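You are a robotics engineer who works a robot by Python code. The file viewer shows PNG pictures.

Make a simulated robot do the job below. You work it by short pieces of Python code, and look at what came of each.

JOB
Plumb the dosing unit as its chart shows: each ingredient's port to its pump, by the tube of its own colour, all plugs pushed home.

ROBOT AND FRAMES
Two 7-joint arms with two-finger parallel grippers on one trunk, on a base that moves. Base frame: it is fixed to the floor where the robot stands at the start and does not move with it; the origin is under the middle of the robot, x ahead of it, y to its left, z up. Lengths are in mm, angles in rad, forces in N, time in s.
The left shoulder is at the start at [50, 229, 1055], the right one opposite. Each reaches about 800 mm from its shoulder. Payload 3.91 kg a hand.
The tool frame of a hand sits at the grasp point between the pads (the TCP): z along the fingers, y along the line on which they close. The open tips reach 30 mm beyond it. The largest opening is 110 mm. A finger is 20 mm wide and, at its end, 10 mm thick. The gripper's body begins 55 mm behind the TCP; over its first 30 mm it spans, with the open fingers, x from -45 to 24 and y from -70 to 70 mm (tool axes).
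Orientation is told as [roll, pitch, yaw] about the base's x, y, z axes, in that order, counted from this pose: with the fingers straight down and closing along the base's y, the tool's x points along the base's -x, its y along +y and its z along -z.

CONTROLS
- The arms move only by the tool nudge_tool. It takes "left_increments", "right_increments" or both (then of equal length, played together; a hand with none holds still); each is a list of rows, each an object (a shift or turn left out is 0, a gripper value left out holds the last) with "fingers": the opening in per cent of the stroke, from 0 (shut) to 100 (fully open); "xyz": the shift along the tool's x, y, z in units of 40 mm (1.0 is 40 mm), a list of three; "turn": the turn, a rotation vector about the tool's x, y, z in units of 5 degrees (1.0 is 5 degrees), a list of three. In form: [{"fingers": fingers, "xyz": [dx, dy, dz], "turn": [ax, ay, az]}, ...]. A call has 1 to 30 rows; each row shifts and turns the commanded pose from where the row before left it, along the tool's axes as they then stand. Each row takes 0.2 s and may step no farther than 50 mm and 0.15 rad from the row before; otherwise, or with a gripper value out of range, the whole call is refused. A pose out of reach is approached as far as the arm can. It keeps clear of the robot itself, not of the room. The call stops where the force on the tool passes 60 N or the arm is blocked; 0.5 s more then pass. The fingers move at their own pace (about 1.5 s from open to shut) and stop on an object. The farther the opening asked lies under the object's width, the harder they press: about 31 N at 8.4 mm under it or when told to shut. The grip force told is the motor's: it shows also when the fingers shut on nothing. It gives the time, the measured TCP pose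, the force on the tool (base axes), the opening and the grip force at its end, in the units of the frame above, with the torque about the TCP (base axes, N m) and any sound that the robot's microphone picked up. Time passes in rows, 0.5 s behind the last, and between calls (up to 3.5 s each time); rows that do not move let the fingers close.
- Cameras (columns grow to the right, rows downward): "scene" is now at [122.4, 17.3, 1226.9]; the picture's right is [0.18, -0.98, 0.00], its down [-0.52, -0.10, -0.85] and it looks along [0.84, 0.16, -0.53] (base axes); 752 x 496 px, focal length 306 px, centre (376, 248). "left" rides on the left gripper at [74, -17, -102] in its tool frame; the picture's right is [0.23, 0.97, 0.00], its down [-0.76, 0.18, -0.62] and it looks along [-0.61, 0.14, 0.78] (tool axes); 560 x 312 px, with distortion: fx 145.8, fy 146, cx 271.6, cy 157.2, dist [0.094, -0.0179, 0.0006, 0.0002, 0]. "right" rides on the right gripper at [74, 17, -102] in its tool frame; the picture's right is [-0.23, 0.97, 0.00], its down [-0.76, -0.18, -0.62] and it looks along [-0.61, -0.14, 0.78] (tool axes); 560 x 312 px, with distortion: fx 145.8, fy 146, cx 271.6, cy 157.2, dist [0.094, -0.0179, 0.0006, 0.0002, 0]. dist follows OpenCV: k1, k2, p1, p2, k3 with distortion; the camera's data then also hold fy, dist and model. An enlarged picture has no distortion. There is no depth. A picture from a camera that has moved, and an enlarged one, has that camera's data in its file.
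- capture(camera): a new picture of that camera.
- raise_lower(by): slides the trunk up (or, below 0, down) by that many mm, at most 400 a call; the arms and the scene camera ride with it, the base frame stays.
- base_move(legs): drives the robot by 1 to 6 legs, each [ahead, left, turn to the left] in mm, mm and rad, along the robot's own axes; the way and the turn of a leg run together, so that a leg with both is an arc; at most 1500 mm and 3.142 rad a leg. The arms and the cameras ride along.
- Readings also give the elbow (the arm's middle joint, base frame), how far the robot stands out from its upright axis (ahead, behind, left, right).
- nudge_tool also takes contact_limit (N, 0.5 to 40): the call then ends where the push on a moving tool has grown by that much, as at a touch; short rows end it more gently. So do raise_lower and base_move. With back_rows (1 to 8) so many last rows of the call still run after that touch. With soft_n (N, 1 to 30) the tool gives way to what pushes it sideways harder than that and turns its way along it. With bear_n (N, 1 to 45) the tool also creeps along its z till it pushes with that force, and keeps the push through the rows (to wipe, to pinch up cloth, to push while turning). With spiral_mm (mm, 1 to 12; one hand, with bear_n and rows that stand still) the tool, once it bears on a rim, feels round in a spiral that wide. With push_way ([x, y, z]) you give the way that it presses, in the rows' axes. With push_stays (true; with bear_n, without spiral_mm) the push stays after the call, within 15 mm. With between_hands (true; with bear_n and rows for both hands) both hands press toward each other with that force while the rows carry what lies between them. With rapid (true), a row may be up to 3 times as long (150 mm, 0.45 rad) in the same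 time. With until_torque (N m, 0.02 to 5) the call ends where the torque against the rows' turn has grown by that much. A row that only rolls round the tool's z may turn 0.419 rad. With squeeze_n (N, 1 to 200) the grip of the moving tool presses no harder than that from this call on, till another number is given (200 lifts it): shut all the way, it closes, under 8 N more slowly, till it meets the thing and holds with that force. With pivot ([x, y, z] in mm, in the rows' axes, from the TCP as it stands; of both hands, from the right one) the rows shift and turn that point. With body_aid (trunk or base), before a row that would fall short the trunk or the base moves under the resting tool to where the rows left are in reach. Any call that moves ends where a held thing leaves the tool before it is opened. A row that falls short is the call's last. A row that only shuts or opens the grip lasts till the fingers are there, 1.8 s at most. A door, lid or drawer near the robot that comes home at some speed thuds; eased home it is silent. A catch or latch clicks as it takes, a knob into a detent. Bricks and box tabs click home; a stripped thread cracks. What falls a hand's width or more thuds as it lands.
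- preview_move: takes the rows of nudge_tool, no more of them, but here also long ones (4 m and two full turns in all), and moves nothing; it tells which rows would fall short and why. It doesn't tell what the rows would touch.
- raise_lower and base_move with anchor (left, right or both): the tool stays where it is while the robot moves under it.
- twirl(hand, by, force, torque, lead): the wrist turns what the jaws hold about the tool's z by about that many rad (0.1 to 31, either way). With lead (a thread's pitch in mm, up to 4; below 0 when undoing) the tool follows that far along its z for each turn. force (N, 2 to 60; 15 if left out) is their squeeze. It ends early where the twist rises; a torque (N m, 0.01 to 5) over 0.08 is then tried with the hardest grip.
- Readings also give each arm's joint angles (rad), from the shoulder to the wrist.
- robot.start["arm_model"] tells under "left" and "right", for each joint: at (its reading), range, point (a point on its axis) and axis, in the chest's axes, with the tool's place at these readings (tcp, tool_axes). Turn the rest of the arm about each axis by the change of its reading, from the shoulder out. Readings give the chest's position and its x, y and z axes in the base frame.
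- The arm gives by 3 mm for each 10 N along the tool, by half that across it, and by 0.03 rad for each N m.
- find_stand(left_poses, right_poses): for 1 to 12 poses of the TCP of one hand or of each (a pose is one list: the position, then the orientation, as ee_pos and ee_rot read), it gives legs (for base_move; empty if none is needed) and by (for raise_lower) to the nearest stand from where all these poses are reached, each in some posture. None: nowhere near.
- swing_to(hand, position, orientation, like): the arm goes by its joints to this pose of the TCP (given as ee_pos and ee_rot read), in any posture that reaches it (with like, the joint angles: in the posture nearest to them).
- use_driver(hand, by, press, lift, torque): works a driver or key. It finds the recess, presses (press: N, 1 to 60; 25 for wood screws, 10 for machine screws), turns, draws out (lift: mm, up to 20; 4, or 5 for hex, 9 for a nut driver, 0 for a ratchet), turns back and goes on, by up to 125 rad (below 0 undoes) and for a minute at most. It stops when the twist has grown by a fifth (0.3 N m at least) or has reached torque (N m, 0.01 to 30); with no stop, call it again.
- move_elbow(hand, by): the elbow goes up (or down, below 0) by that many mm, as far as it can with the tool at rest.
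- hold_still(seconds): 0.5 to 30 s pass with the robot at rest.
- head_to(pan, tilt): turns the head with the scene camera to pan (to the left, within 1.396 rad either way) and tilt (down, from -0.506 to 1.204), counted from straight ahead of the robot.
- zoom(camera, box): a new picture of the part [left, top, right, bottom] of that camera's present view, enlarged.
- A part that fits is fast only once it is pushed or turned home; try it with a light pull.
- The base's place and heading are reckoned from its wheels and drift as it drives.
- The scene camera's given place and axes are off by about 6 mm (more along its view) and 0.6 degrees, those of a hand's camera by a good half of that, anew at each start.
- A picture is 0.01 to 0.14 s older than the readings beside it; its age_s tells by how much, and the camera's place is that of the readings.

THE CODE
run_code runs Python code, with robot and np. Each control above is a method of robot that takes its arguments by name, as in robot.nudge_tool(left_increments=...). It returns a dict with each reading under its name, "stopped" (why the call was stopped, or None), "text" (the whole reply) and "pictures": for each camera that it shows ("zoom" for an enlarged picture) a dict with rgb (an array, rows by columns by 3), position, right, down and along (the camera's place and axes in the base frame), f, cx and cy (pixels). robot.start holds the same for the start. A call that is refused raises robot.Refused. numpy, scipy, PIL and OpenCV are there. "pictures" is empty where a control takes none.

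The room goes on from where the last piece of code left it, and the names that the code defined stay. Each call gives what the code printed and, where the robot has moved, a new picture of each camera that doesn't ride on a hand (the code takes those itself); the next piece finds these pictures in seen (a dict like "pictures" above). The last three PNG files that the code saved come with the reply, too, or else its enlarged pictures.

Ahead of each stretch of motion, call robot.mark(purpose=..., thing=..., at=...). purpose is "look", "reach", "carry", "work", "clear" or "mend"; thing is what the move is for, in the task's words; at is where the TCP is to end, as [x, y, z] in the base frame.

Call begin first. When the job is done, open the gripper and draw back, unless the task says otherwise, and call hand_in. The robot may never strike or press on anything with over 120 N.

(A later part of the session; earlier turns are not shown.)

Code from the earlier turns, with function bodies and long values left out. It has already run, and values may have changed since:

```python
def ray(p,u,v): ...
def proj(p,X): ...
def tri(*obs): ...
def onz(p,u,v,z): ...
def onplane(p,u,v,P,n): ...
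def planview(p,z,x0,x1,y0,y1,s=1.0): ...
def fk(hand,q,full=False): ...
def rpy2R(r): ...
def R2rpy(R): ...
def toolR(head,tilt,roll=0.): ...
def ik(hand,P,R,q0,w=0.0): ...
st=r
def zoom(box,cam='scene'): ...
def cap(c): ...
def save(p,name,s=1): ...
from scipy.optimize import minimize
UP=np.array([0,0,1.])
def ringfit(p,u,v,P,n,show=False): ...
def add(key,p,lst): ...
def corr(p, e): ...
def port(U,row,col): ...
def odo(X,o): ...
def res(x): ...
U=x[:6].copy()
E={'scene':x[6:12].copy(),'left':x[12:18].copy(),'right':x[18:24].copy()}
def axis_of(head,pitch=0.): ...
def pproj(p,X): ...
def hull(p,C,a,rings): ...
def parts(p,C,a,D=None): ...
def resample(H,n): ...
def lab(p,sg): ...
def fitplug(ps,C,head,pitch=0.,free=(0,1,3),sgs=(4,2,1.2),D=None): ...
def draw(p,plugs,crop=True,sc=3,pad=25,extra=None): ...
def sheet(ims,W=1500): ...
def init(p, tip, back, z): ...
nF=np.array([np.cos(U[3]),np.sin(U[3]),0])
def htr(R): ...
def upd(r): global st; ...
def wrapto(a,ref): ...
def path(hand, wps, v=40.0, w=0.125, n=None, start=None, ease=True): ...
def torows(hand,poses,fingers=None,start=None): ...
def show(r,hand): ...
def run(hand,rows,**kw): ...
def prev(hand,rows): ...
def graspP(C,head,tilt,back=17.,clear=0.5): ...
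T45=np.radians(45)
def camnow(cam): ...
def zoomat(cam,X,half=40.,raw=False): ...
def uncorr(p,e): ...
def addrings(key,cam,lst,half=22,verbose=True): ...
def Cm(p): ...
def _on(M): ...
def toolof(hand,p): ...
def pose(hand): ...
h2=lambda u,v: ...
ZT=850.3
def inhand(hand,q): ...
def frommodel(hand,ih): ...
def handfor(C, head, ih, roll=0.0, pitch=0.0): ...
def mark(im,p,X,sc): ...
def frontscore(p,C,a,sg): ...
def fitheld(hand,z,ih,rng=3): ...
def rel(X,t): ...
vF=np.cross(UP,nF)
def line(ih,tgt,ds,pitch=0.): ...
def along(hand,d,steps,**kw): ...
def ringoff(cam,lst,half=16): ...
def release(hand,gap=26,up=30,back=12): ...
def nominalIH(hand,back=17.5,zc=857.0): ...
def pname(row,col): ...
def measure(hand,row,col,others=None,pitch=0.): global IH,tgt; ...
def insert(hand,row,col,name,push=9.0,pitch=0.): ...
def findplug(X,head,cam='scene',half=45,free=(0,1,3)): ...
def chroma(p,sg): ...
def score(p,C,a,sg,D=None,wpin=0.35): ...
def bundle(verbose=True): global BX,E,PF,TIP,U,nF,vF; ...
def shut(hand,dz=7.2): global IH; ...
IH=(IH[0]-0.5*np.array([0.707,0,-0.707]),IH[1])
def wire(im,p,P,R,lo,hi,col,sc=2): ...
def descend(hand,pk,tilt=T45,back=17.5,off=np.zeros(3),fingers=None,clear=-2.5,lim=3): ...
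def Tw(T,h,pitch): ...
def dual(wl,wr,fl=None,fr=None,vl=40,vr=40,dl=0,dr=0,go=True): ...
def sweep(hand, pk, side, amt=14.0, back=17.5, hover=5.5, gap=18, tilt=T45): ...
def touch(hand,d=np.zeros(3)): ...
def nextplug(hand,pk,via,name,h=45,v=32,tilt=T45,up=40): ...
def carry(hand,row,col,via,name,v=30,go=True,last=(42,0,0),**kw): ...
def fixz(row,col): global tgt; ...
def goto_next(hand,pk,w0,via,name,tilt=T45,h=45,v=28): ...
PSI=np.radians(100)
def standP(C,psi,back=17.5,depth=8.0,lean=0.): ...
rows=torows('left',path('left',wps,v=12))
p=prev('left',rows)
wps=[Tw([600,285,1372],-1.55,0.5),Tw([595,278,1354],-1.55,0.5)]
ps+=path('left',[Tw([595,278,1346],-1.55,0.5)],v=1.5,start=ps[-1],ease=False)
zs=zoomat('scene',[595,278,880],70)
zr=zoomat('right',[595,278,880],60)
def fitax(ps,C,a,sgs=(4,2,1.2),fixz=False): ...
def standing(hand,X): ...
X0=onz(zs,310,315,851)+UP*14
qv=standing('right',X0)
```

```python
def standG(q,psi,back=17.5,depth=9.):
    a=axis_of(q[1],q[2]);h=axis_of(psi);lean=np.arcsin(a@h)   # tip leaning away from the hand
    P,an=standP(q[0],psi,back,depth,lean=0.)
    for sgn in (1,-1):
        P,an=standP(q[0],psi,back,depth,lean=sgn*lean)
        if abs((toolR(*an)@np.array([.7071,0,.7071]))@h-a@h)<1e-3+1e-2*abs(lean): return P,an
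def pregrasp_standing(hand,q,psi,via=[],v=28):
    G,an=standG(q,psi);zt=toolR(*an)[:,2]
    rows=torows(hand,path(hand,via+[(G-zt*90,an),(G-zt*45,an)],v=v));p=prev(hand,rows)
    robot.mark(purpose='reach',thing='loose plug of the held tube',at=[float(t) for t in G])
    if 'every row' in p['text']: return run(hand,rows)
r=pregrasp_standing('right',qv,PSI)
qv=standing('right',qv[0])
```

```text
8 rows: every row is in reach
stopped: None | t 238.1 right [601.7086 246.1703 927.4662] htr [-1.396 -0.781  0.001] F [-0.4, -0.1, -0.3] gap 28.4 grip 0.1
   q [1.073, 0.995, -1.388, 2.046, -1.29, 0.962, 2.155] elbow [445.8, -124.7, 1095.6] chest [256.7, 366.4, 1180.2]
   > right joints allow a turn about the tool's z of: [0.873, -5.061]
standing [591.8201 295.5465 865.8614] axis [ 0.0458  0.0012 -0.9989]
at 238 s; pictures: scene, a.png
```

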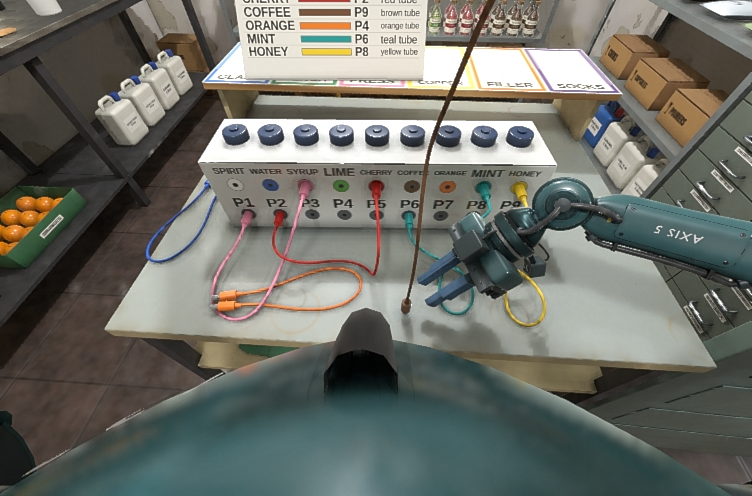

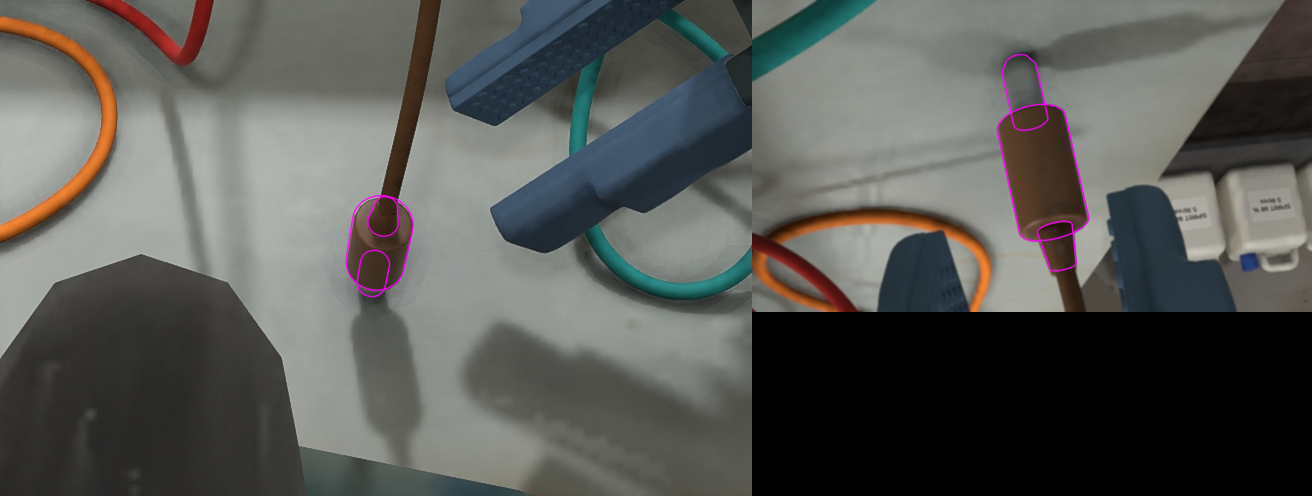

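```python
def grab_standing(hand,q,psi):
    global IH
    G,an=standG(q,psi);zt=toolR(*an)[:,2]
    r=run(hand,torows(hand,path(hand,[(G-zt*22,an),(G,an)],v=10)),contact_limit=3)
    z=zoomat(hand,q[0],30);zs=zoomat('scene',q[0]+UP*10,40)
    q2=fitax([z,zs],q[0],axis_of(q[1],q[2]),sgs=(3,1.3));ih=inhand(hand,q2);print('  before shutting',ih,'along,depth',((ih[0]-[-10,0,30])@[.7071,0,.7071]).round(1),((ih[0]-[-10,0,30])@[.7071,0,-.7071]).round(1))
    im=[draw(z,[q2],crop=False,sc=1),draw(zs,[q2],crop=False,sc=1)]
    save(sheet(im),'b.png');return ih
ih=grab_standing('right',qv,PSI)
```

```text
stopped: None | t 240.4 right [593.5796 276.2112 896.9868] htr [-1.397 -0.778 -0.001] F [0.0, 0.6, -1.1] gap 28.4 grip 0.0
   q [1.03, 0.906, -1.44, 2.028, -1.401, 0.887, 2.22] elbow [463.2, -106.7, 1074.4] chest [256.6, 366.4, 1180.2]
   > right joints allow a turn about the tool's z of: [1.745, -5.236]
  before shutting (array([ 8.7777, -1.1943, 36.0383]), array([ 0.7127, -0.0364,  0.7006])) along,depth 17.5 9.0
at 240 s; pictures: scene, b.png
```

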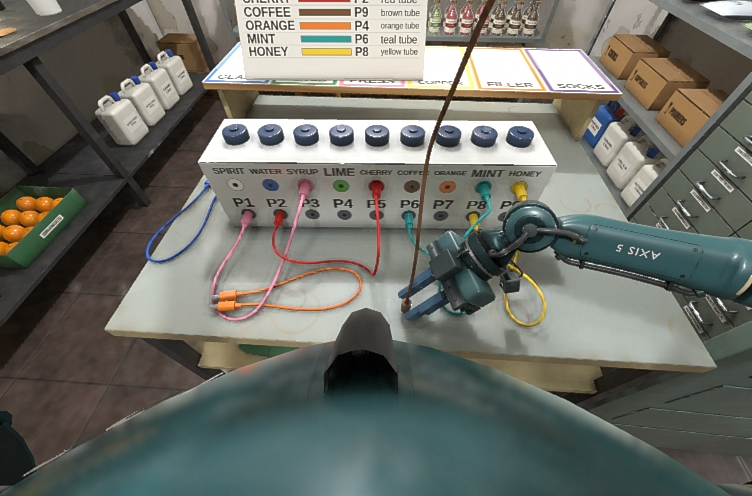

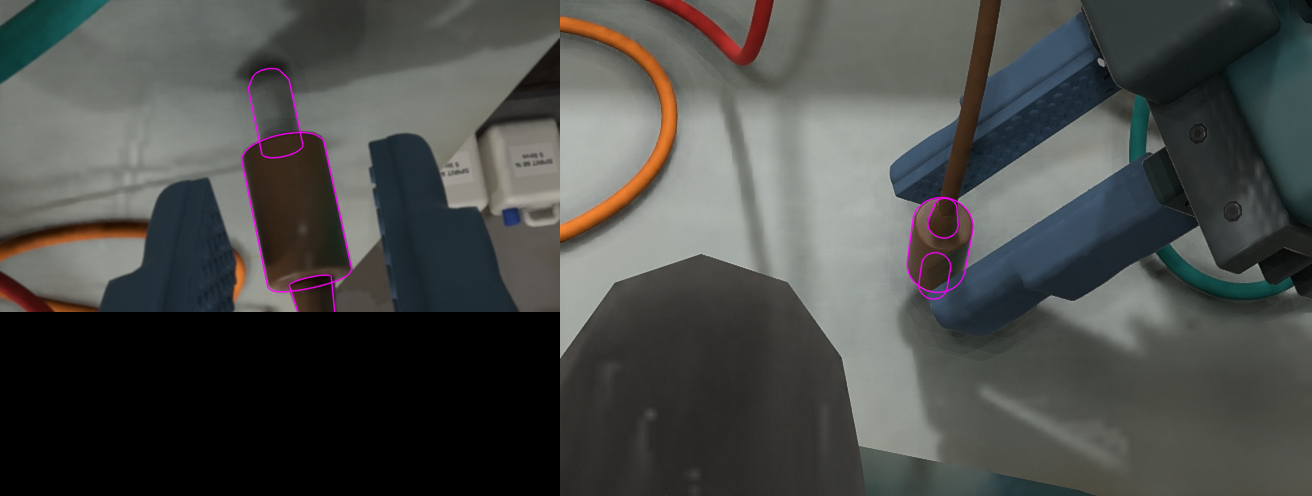

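```python
IHs={'left':IH}
def shut_standing(hand,ih):
    global IH
    r=run(hand,[dict(fingers=0)])
    a=ih[1]*[1,0,1];a/=np.linalg.norm(a);IH=(ih[0]*[1,0,1],a);q=frommodel(hand,IH)
    z=zoomat(hand,q[0],30);zs=zoomat('scene',q[0]+UP*10,40)
    IH,t=fitheld(hand,z,IH,rng=4);q=frommodel(hand,IH)
    P,R=pose(hand);n=R@np.array([.7071,0,-.7071]);a_w=axis_of(q[1],q[2]);yv=R[:,1]
    def f(x,sg): 
        aa=a_w+n*x[1]/20;return -score(zs,q[0]+n*x[0]+yv*x[2],aa/np.linalg.norm(aa),sg)
    x=np.zeros(3)
    for sg in (2.5,1.3): x=minimize(f,x,args=(sg,),method='Nelder-Mead',options=dict(initial_simplex=x+np.vstack([np.zeros(3),np.eye(3)*.6]),xatol=.02,fatol=.02)).x
    print('  shift',t.round(2),'scene says: depth',x[0].round(2),'lean',(x[1]/20).round(3),'side',x[2].round(2),IH)
    IHs[hand]=IH
    save(sheet([draw(z,[q],crop=False,sc=1),draw(zs,[q],crop=False,sc=1)]),'a.png')
shut_standing('right',ih)
def preins(hand,row,col,d=28,side=0,up=0,dh=0.): return handfor(port(U,row,col)-nF*d+vF*side+UP*up,U[3]+dh,IHs[hand])
def both(wl,wr,vl=30,vr=30,go=False,dl=0,dr=0,**kw):
    n=max(len(path('left',wl,v=vl))+dl,len(path('right',wr,v=vr))+dr)
    pl=[pose('left')]*dl+path('left',wl,v=vl,n=n-dl);pr=[pose('right')]*dr+path('right',wr,v=vr,n=n-dr)
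    ends=lambda ps,ih,s:[P+R@(ih[0]-ih[1]*s) for P,R in ps]
    print('tube span',[int(np.linalg.norm(a-b)) for a,b in zip(ends(pl,IHs['left'],75),ends(pr,IHs['right'],75))])
    print('hands apart',min(int(np.linalg.norm(a[0]-b[0])) for a,b in zip(pl,pr)),'wrists',min(int(np.linalg.norm(a[0]-190*a[1][:,2]-b[0]+190*b[1][:,2])) for a,b in zip(pl,pr)))
    Lr,Rr=torows('left',pl),torows('right',pr)
    p=robot.preview_move(left_increments=Lr[:30],right_increments=Rr[:30]);print(n,p['text'])
    if go and 'every row is in reach' in p['text']:
        for i in range(0,n,30):
            r=upd(robot.nudge_tool(left_increments=Lr[i:i+30],right_increments=Rr[i:i+30],**kw))
            if r['stopped']: break
        show(r,'left');show(r,'right');return r
P,R=pose('right');a0=htr(R)
wr=[(P+[0,-8,45],a0),(np.array([620,150,1030.]),(-0.7,0.0)),preins('right',0,9,62,-42,70,0.05),preins('right',0,9,46,-28,10,0.1),preins('right',0,9)]
wl=[handfor(np.array([625,260,1260.]),-1.3,IHs['left'],pitch=0.45),handfor(np.array([690,300,1110.]),-0.6,IHs['left'],pitch=0.2),preins('left',1,6,55,15,30),preins('left',1,6,34)]
both(wl,wr)
```

```text
stopped: None | t 241.1 right [593.5607 276.3107 896.8879] htr [-1.397 -0.778 -0.001] F [-0.6, 0.4, -0.3] gap 14.6 grip 31.3
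   q [1.028, 0.906, -1.44, 2.028, -1.401, 0.887, 2.22] elbow [463.2, -106.7, 1074.4] chest [256.6, 366.4, 1180.2]
   > right joints allow a turn about the tool's z of: [1.745, -5.236]
  shift [-0.16 -0.06] scene says: depth 0.14 lean 0.003 side -0.43 (array([ 8.6627, -0.061 , 35.9253]), array([ 0.7131, -0.    ,  0.701 ]))
tube span [351, 307, 269, 239, 218, 201, 188, 181, 179, 181, 187, 195, 205, 216, 227, 237, 246, 255, 263, 270, 266, 257, 240, 214, 203]
hands apart 203 wrists 203
25 every row is in reach
at 241 s; pictures: scene, a.png
```

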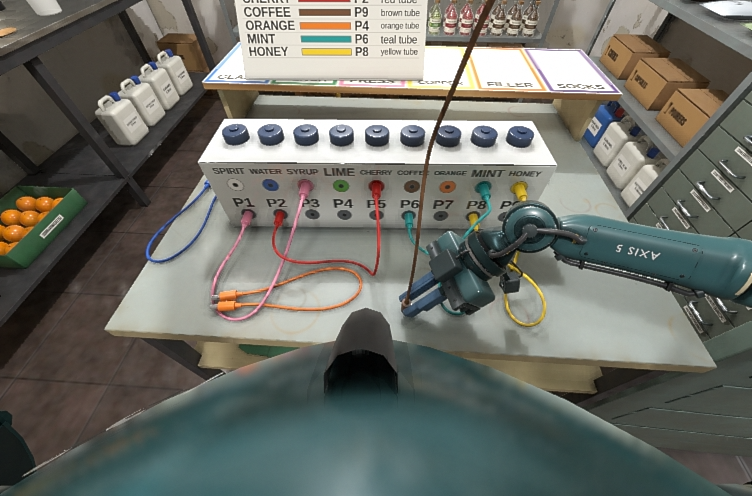

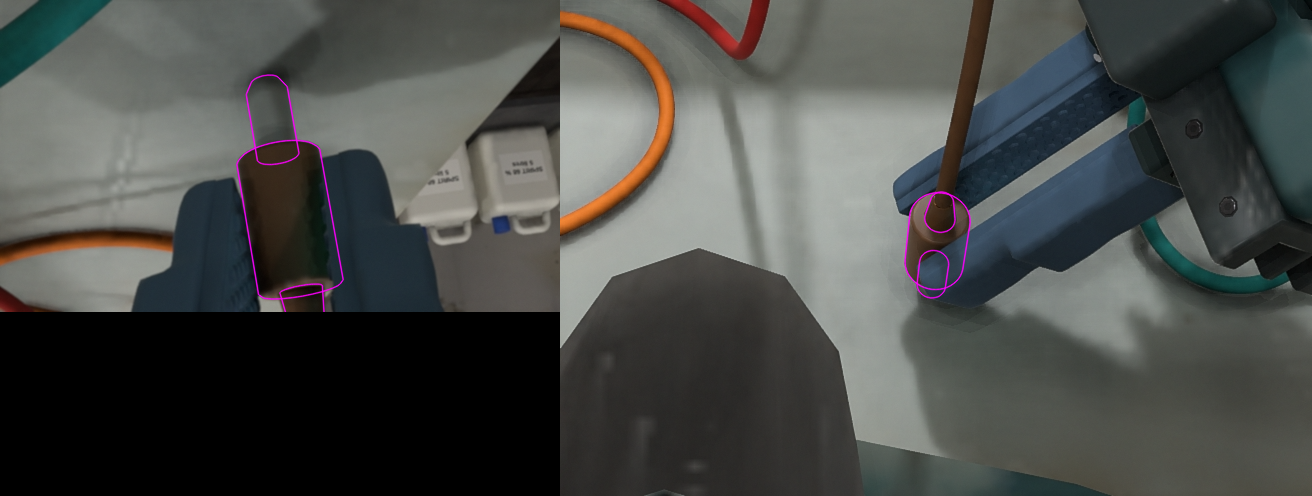

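```python
wl=[handfor(np.array([635,290,1260.]),-1.3,IHs['left'],pitch=0.45),handfor(np.array([690,320,1110.]),-0.6,IHs['left'],pitch=0.2),preins('left',1,6,55,15,30),preins('left',1,6,34)]
robot.mark(purpose='carry',thing='brown tube plugs to pump P9 and COFFEE',at=[float(k) for k in handfor(port(U,0,9),U[3],IHs['right'])[0]])
r=both(wl,wr,vl=32,vr=28,dl=6,go=True)
IH=IHs['right'];measure('right',0,9);IHs['right']=IH
```

```text
tube span [358, 332, 307, 289, 278, 271, 261, 250, 246, 247, 246, 246, 251, 259, 268, 277, 286, 295, 300, 303, 291, 272, 245, 216, 203]
hands apart 203 wrists 203
25 every row is in reach
stopped: None | t 246.6 left [715.9203 272.9506 983.3265] htr [-0.076  0.784 -0.005] F [0.6, -0.8, -0.1] gap 14.6 grip 31.1
   q [1.557, 0.066, -1.752, 1.805, -2.402, 1.55, 1.805] elbow [627.9, 574.0, 1171.0] chest [256.5, 364.8, 1179.6]
   > left joints allow a turn about the tool's z of: [4.363, -1.571]
   > right joints allow a turn about the tool's z of: [1.745, -4.887]
stopped: None | t 246.6 right [706.1678  83.4253 910.9134] htr [-0.068  0.776  0.002] F [-0.4, -1.1, 0.2] gap 14.6 grip 30.9
   q [1.223, 1.152, -1.676, 2.199, -2.74, 1.077, 1.426] elbow [412.9, -147.5, 1129.2] chest [256.5, 364.8, 1179.6]
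   > left joints allow a turn about the tool's z of: [4.363, -1.571]
   > right joints allow a turn about the tool's z of: [1.745, -4.887]
  ring (0, 9) [-0.    0.82 -1.85]
in-hand shift [0.01 0.22] port shift [-0.84  0.63 -0.31] front rel port [-27.98  -1.9    0.4 ] yaw,pitch 0.004 -0.001
at 247 s; pictures: scene, a.png
```

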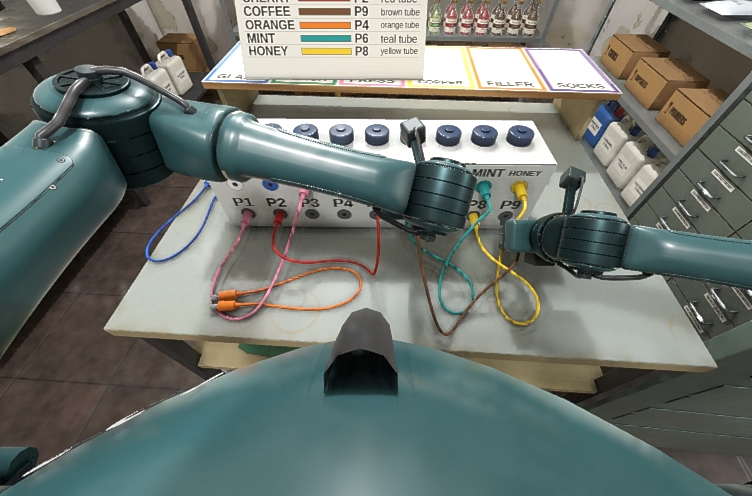

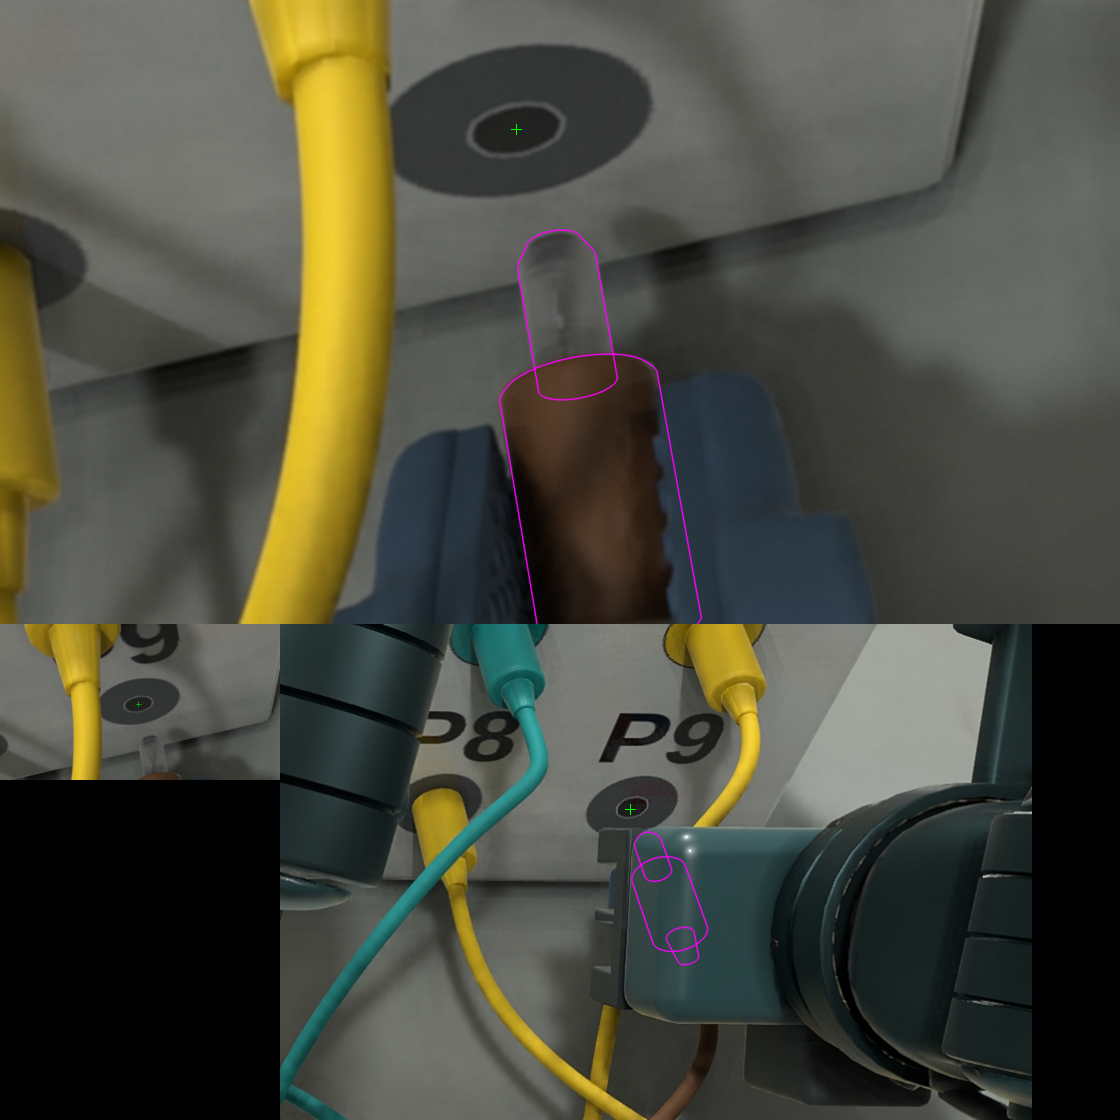

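```python
fixz(0,9);ok=insert('right',0,9,'brown')
if ok:
    robot.mark(purpose='clear',thing='seated brown plug',at=[float(t) for t in pose('right')[0]])
    r=run('right',[dict(fingers=26)])
    IH=IHs['left'];measure('left',1,6);IHs['left']=IH
```

```text
stopped: None | t 248.4 right [728.474   84.0469 911.737 ] htr [-0.079  0.773 -0.012] F [-4.3, -1.2, -1.3] gap 14.6 grip 31.3
   q [1.237, 1.098, -1.658, 2.126, -2.7, 1.082, 1.396] elbow [427.1, -143.4, 1127.8] chest [256.3, 364.8, 1179.6]
   > right joints allow a turn about the tool's z of: [2.443, -4.887]
  front rel port [-5.83 -0.27  0.92]
stopped: None | t 249.7 right [734.1406  82.9757 911.7996] htr [-0.079  0.766 -0.012] F [-21.8, -3.4, 3.8] gap 14.6 grip 30.8
   q [1.241, 1.08, -1.649, 2.091, -2.672, 1.073, 1.372] elbow [434.2, -139.6, 1127.7] chest [254.2, 364.8, 1179.5]
   > right joints allow a turn about the tool's z of: [2.443, -4.887]
   > heard: snap
  front rel port [-0.25 -0.93  0.75] push -21.5
stopped: None | t 250.8 right [733.6506  83.5181 911.8118] htr [-0.082  0.781 -0.009] F [6.1, -3.4, -4.2] gap 14.6 grip 30.9
   q [1.229, 1.087, -1.644, 2.108, -2.704, 1.08, 1.391] elbow [432.6, -136.9, 1123.4] chest [257.0, 363.5, 1177.8]
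   > right joints allow a turn about the tool's z of: [2.443, -4.887]
  front rel port [-0.49 -0.45  1.23] pull 6.3
stopped: None | t 252.2 right [734.1286  83.4193 912.1481] htr [-0.079  0.782 -0.008] F [-1.0, -1.2, 0.1] gap 28.3 grip 0.0
   q [1.227, 1.089, -1.642, 2.105, -2.704, 1.072, 1.388] elbow [430.6, -139.9, 1125.9] chest [256.1, 364.4, 1179.5]
   > right joints allow a turn about the tool's z of: [2.443, -4.887]
  ring (1, 6) [ 0.    0.49 -0.26]
  ring (1, 7) [-0.    0.92 -0.26]
in-hand shift [-0.11  0.23] port shift [ 0.43  0.45 -0.98] front rel port [-33.48  -1.94  -1.13] yaw,pitch -0.003 0.0
at 252 s; pictures: scene, a.png
```

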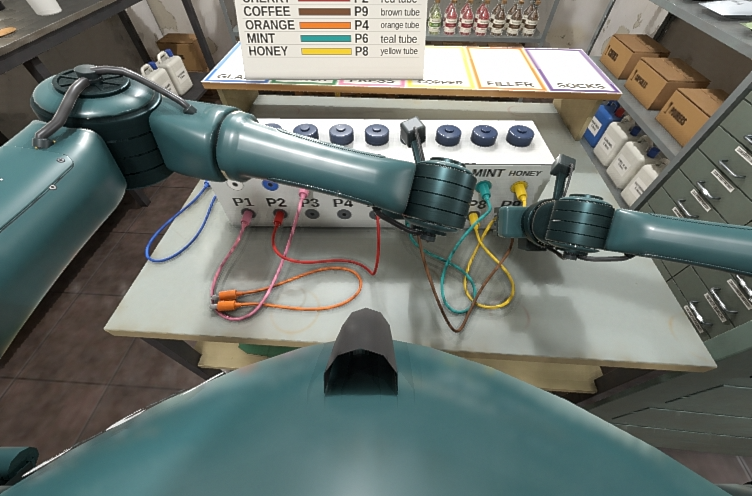

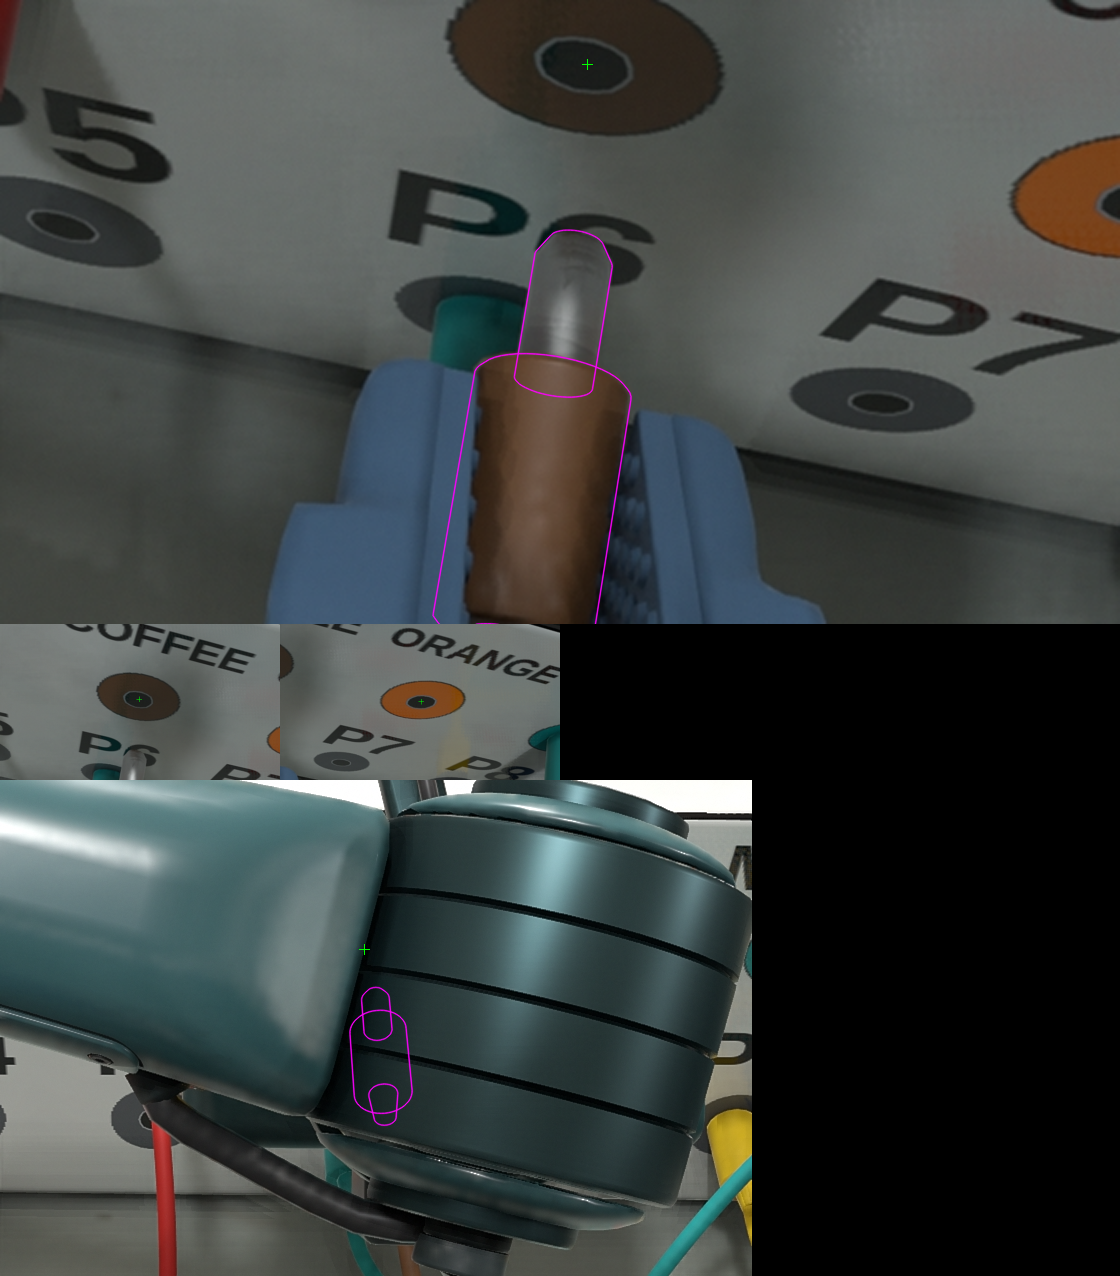

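```python
fixz(1,6);ok=insert('left',1,6,'brown')
q=frommodel('left',IH);zl=zoomat('left',q[0],32)
zs=zoom([190,245,380,340]);save(sheet([draw(zl,[q],crop=False,sc=1),zs['rgb']]),'a.png')
save(zoomat('scene',[610,590,857],55),'b.png')
```

```text
stopped: None | t 254.2 left [740.1688 270.8188 985.4149] htr [-0.07   0.779  0.002] F [-5.4, 1.9, 0.4] gap 14.0 grip 31.4
   q [1.559, 0.07, -1.745, 1.724, -2.389, 1.501, 1.74] elbow [626.5, 577.0, 1171.1] chest [254.3, 364.9, 1178.7]
   > left joints allow a turn about the tool's z of: [4.712, -1.571]
  front rel port [-9.47 -1.82  0.01]
stopped: None | t 255.6 left [751.5436 272.3338 985.8674] htr [-0.071  0.764  0.006] F [-24.0, 5.9, -1.0] gap 14.0 grip 31.4
   q [1.559, 0.068, -1.735, 1.676, -2.365, 1.471, 1.695] elbow [626.3, 575.5, 1172.8] chest [253.9, 365.2, 1178.9]
   > left joints allow a turn about the tool's z of: [4.887, -1.745]
   > heard: snap
  front rel port [1.44 0.62 0.  ] push -24.4
stopped: None | t 256.7 left [750.1592 272.298  984.6218] htr [-0.071  0.787 -0.001] F [3.5, -0.8, -0.7] gap 14.0 grip 31.0
   q [1.555, 0.072, -1.742, 1.7, -2.398, 1.484, 1.723] elbow [626.5, 578.4, 1172.5] chest [256.8, 364.8, 1179.0]
   > left joints allow a turn about the tool's z of: [4.712, -1.745]
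  front rel port [ 0.56  0.31 -0.53] pull 3.5
at 257 s; pictures: scene, a.png, b.png
```

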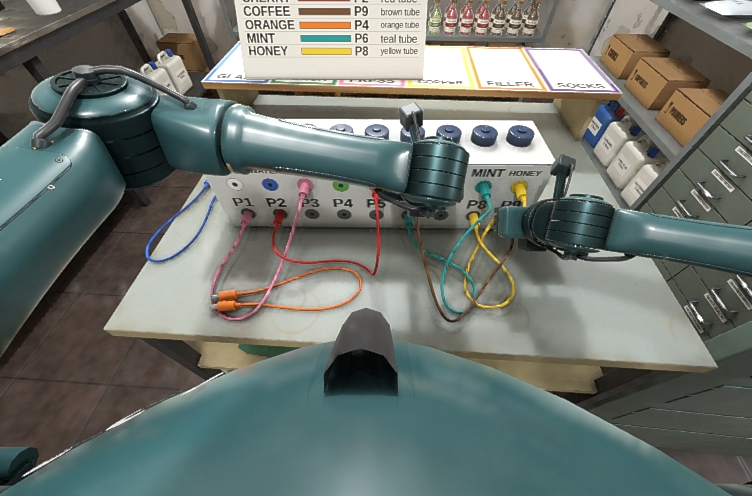

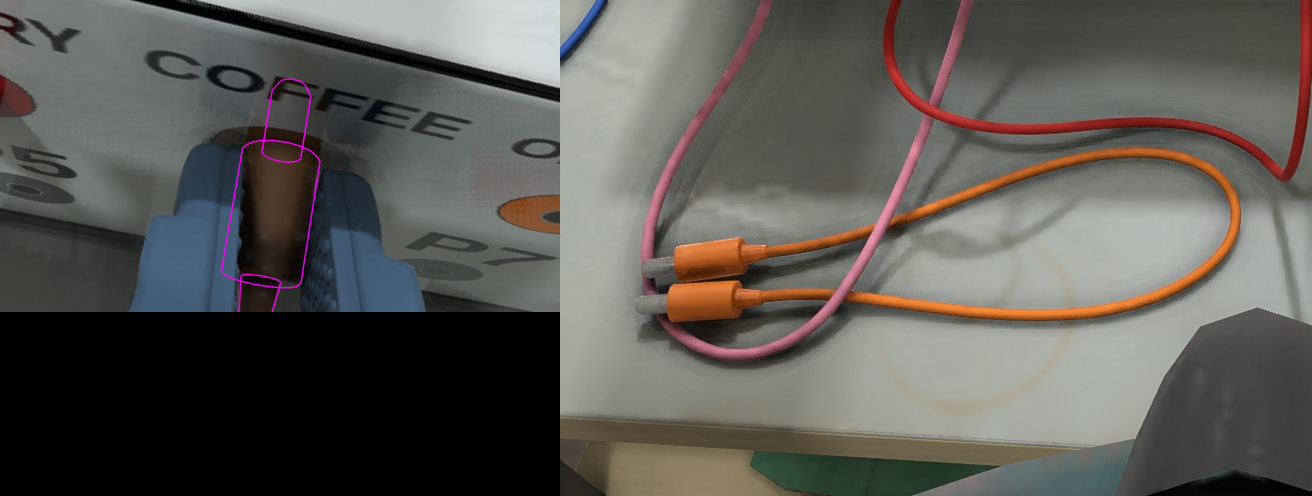

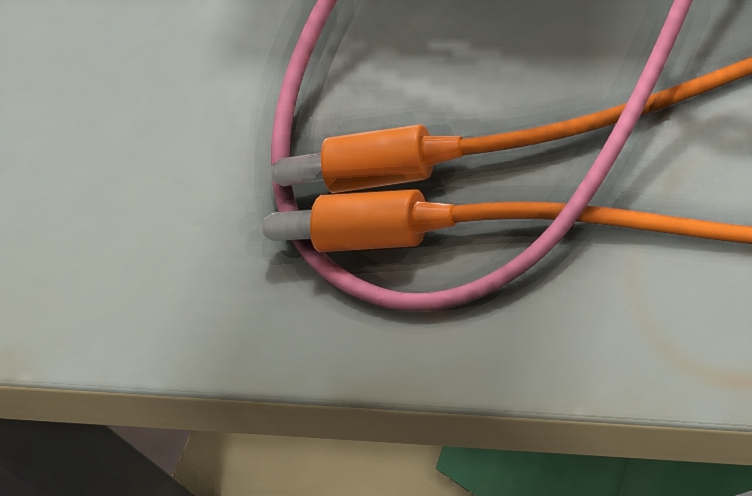

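```python
zo=corr(zoom([190,245,380,340]),E['scene'])
def trace(p,pts,z): return np.array([onz(p,u,v,z) for u,v in pts])
far=trace(zo,[(210,251),(290,236),(380,203),(440,181),(500,163),(580,152),(650,170),(676,215)],852.3);print(far.round(0))
near=trace(zo,[(210,297),(290,297),(400,310),(500,314),(600,297),(660,258)],852.3);print(near.round(0))
print('red (if on table)',trace(zo,[(440,128),(520,127),(600,122),(680,145),(725,178)],853).round(0))
PP=(far[3]+far[4])/2*0.0+far[3]*0.7+far[4]*0.3;d=far[3]-far[4];d2=far[2]-far[4];hp=np.arctan2(d2[1],d2[0]);print(PP,hp)
TP=0.12
def pinchP(X,head,tilt,clear=0.):
    R=toolR(head,tilt);low=min((R@[10,0,30])[2],(R@[-10,0,30])[2]);mid=R@[-5 if tilt>0.05 else 0,0,30]
    if tilt>0.3: mid=R@[-10,0,30]
    return np.array([X[0]-mid[0],X[1]-mid[1],ZT+clear-low])
Gp=pinchP(PP,hp,TP);print(Gp)
P,R=pose('right');a0=htr(R);w0r=(P-nF*30-vF*5+UP*24,a0)
_,w0l=release('left',up=45,back=14)
PSL=np.radians(-100);spl=standP(np.array([590,420,865.]),PSL)
wl=[w0l,(np.array([690,480,1090.]),(0.55,0.15)),(np.array([630,690,1060.]),spl[1])]
wr=[w0r,(np.array([660,110,1010.]),(0.3,0.65)),(np.array([630,370,1010.]),(1.5,0.25)),(Gp+UP*50,(hp,TP))]
r=dual(wl,wr,vl=36,vr=34,dr=2,go=False)
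```

```text
[[645. 574. 852.]
 [651. 540. 852.]
 [666. 502. 852.]
 [676. 476. 852.]
 [685. 449. 852.]
 [689. 412. 852.]
 [677. 379. 852.]
 [652. 368. 852.]]
[[622. 569. 852.]
 [620. 535. 852.]
 [611. 487. 852.]
 [607. 444. 852.]
 [612. 401. 852.]
 [630. 375. 852.]]
red (if on table) [[706. 479. 853.]
 [704. 441. 853.]
 [705. 402. 853.]
 [690. 365. 853.]
 [670. 344. 853.]]
[678.7041 467.797  852.3   ] 1.912345575492592
[678.2443 469.0903 881.2814]
24 every row is in reach least distance 209
at 257 s; pictures: scene, 1015_zoom.png
```

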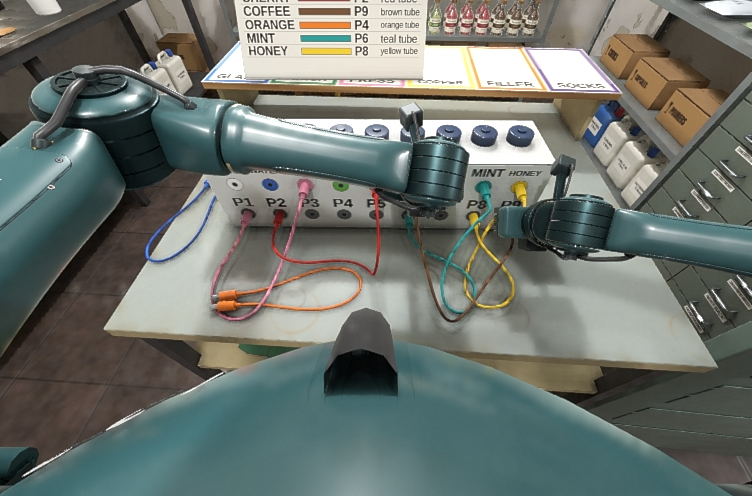

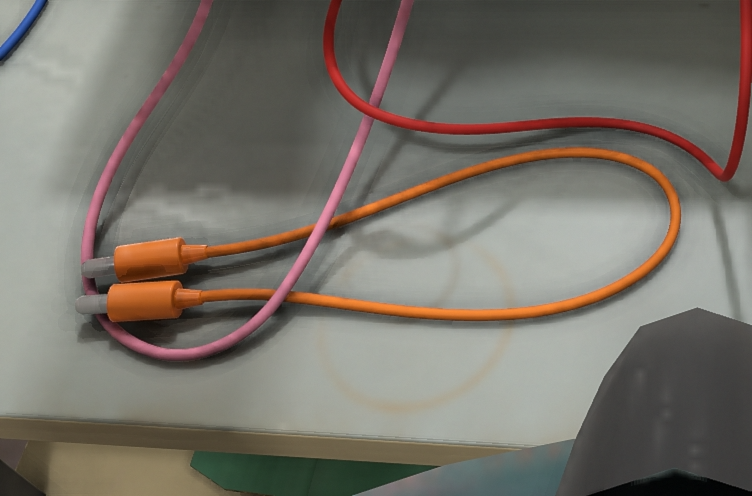

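```python
z6=zoomat('scene',[610,590,857],55)
C,h=init(z6,(275,171),(462,144),857);pf=fitplug([z6],C,h,sgs=(4,2,1.2));C,h=init(z6,(265,227),(453,213),857);pn=fitplug([z6],C,h,sgs=(4,2,1.2));print(pf,pn)
G=graspP(pf[0],pf[1],T45,back=43)
wr=[w0r,(np.array([660,110,1010.]),(0.3,T45)),(np.array([640,400,1020.]),(1.35,T45)),(G+UP*55,(pf[1],T45))]
wl=[w0l,(np.array([690,500,1100.]),(0.55,0.15)),(np.array([640,760,1080.]),spl[1])]
robot.mark(purpose='clear',thing='seated brown plug',at=[float(t) for t in w0l[0]])
r=run('left',[dict(fingers=26)])
robot.mark(purpose='reach',thing='orange tube, first plug',at=[float(t) for t in G])
r=dual(wl,wr,vl=38,vr=32,dr=2,fr={9:13})
zr=zoomat('right',pf[0]-axis_of(pf[1])*15,55);pf=fitplug([zr],*pf,sgs=(4,2,1.2));print(pf)
save(sheet([draw(zr,[pf,pn],crop=False,sc=2),draw(z6,[pf,pn],crop=False,sc=1)]),'a.png')
```

```text
(array([638.1638, 609.573 , 857.    ]), np.float64(1.669279916290543), np.float64(0.0)) (array([619.1131, 607.1618, 857.    ]), np.float64(1.5891209930207584), np.float64(0.0))
stopped: None | t 257.3 left [747.427  271.8795 987.1898] htr [-0.07   0.786 -0.001] F [-0.1, 0.8, -0.1] gap 28.0 grip 0.1
   q [1.557, 0.072, -1.74, 1.705, -2.396, 1.487, 1.724] elbow [626.5, 578.4, 1172.5] chest [256.3, 365.0, 1178.9]
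   > left joints allow a turn about the tool's z of: [4.712, -1.745]
25 every row is in reach least distance 210
stopped: None | t 262.7 left [ 642.0186  759.7413 1080.9348] htr [ 1.392 -0.782  0.001] F [-0.2, 0.2, 0.2] gap 28.0 grip 0.0
   q [1.501, 1.531, -1.391, 1.567, -0.787, 1.712, 1.585] elbow [367.6, 897.9, 1181.3] chest [255.9, 365.3, 1180.4]
   > left joints allow a turn about the tool's z of: [4.538, -1.396]
   > right joints allow a turn about the tool's z of: [5.061, -2.618]
stopped: None | t 262.7 right [640.9088 553.4415 933.6475] htr [1.675 0.789 0.006] F [-0.1, -0.3, -0.3] gap 14.6 grip 0.0
   q [1.299, 0.033, -1.62, 1.492, -1.567, 0.74, -0.379] elbow [592.5, 126.0, 1097.8] chest [255.9, 365.3, 1180.4]
   > left joints allow a turn about the tool's z of: [4.538, -1.396]
   > right joints allow a turn about the tool's z of: [5.061, -2.618]
(array([635.6485, 608.0407, 857.    ]), np.float64(1.7109724527983068), np.float64(0.0))
at 263 s; pictures: scene, a.png
```

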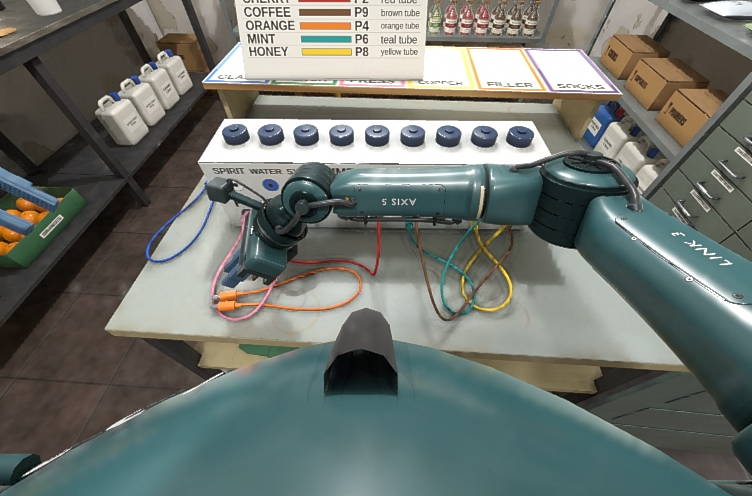

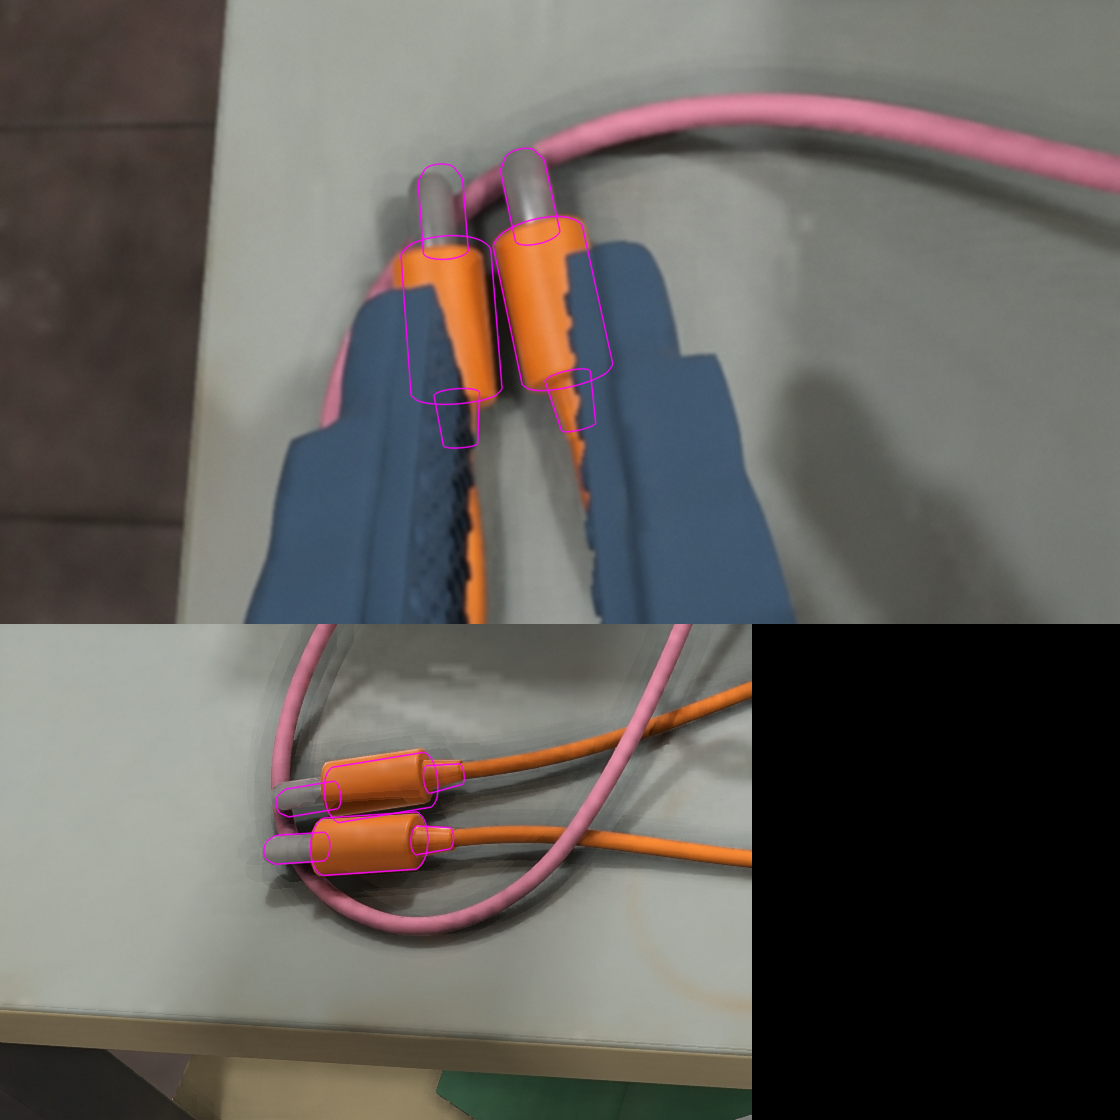

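```python
hd=1.70;yv=toolR(hd,T45)[:,1];av=axis_of(hd)
kz=descend('right',(pf[0]+yv*0.8,hd,0),back=43,clear=0.7)
save(zoomat('right',pf[0]-av*25,35),'b.png',2)
if kz<853:
    r=run('right',[dict(fingers=0)],squeeze_n=10)
    P,R=pose('right')
    if st['right_finger_gap']>1.5:
        robot.mark(purpose='work',thing='orange plug, drawn aside from its twin',at=[float(t) for t in P+yv*26-av*12])
        rows=torows('right',path('right',[(P+yv*12-av*8+UP*1,htr(R)),(P+yv*26-av*12+UP*0.5,htr(R))],v=7))
        r=run('right',rows+[dict(fingers=26)],squeeze_n=200)
        X=pf[0]+yv*26-av*12;pk,z=findplug(X,hd,'right');print(pk)
        save(sheet([draw(z,[pk],crop=False,sc=2),zoomat('scene',X,55)['rgb']]),'a.png')
```

```text
stopped: None | t 265.8 right [642.4801 552.827  880.8642] htr [ 1.697  0.789 -0.004] F [0.4, 0.4, -0.5] gap 14.6 grip 0.1
   q [1.197, 0.016, -1.655, 1.393, -1.562, 0.696, -0.524] elbow [585.9, 135.6, 1065.2] chest [255.9, 365.1, 1180.4]
   > right joints allow a turn about the tool's z of: [3.491, -2.443]
  corner [640.8 567.  852.6] plug front rel corner (along, side) 41.4 0.9
stopped: None | t 267.2 right [642.4878 554.806  880.6887] htr [ 1.697  0.79  -0.004] F [0.5, 1.0, 0.4] gap 4.2 grip 10.3
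   q [1.197, 0.016, -1.655, 1.395, -1.566, 0.695, -0.52] elbow [585.9, 135.6, 1065.2] chest [255.9, 365.1, 1180.4]
   > right joints allow a turn about the tool's z of: [3.491, -2.443]
stopped: None | t 269.3 right [669.016  544.5975 881.0365] htr [ 1.693  0.79  -0.007] F [-1.6, 0.8, 0.8] gap 28.3 grip 0.0
   q [1.185, 0.017, -1.613, 1.311, -1.492, 0.733, -0.644] elbow [582.2, 131.6, 1061.7] chest [255.8, 365.2, 1180.4]
   > right joints allow a turn about the tool's z of: [5.061, -2.269]
(array([651.917 , 597.9466, 857.    ]), np.float64(1.7311493944236098), np.float64(0.0))
at 269 s; pictures: scene, b.png, a.png
```

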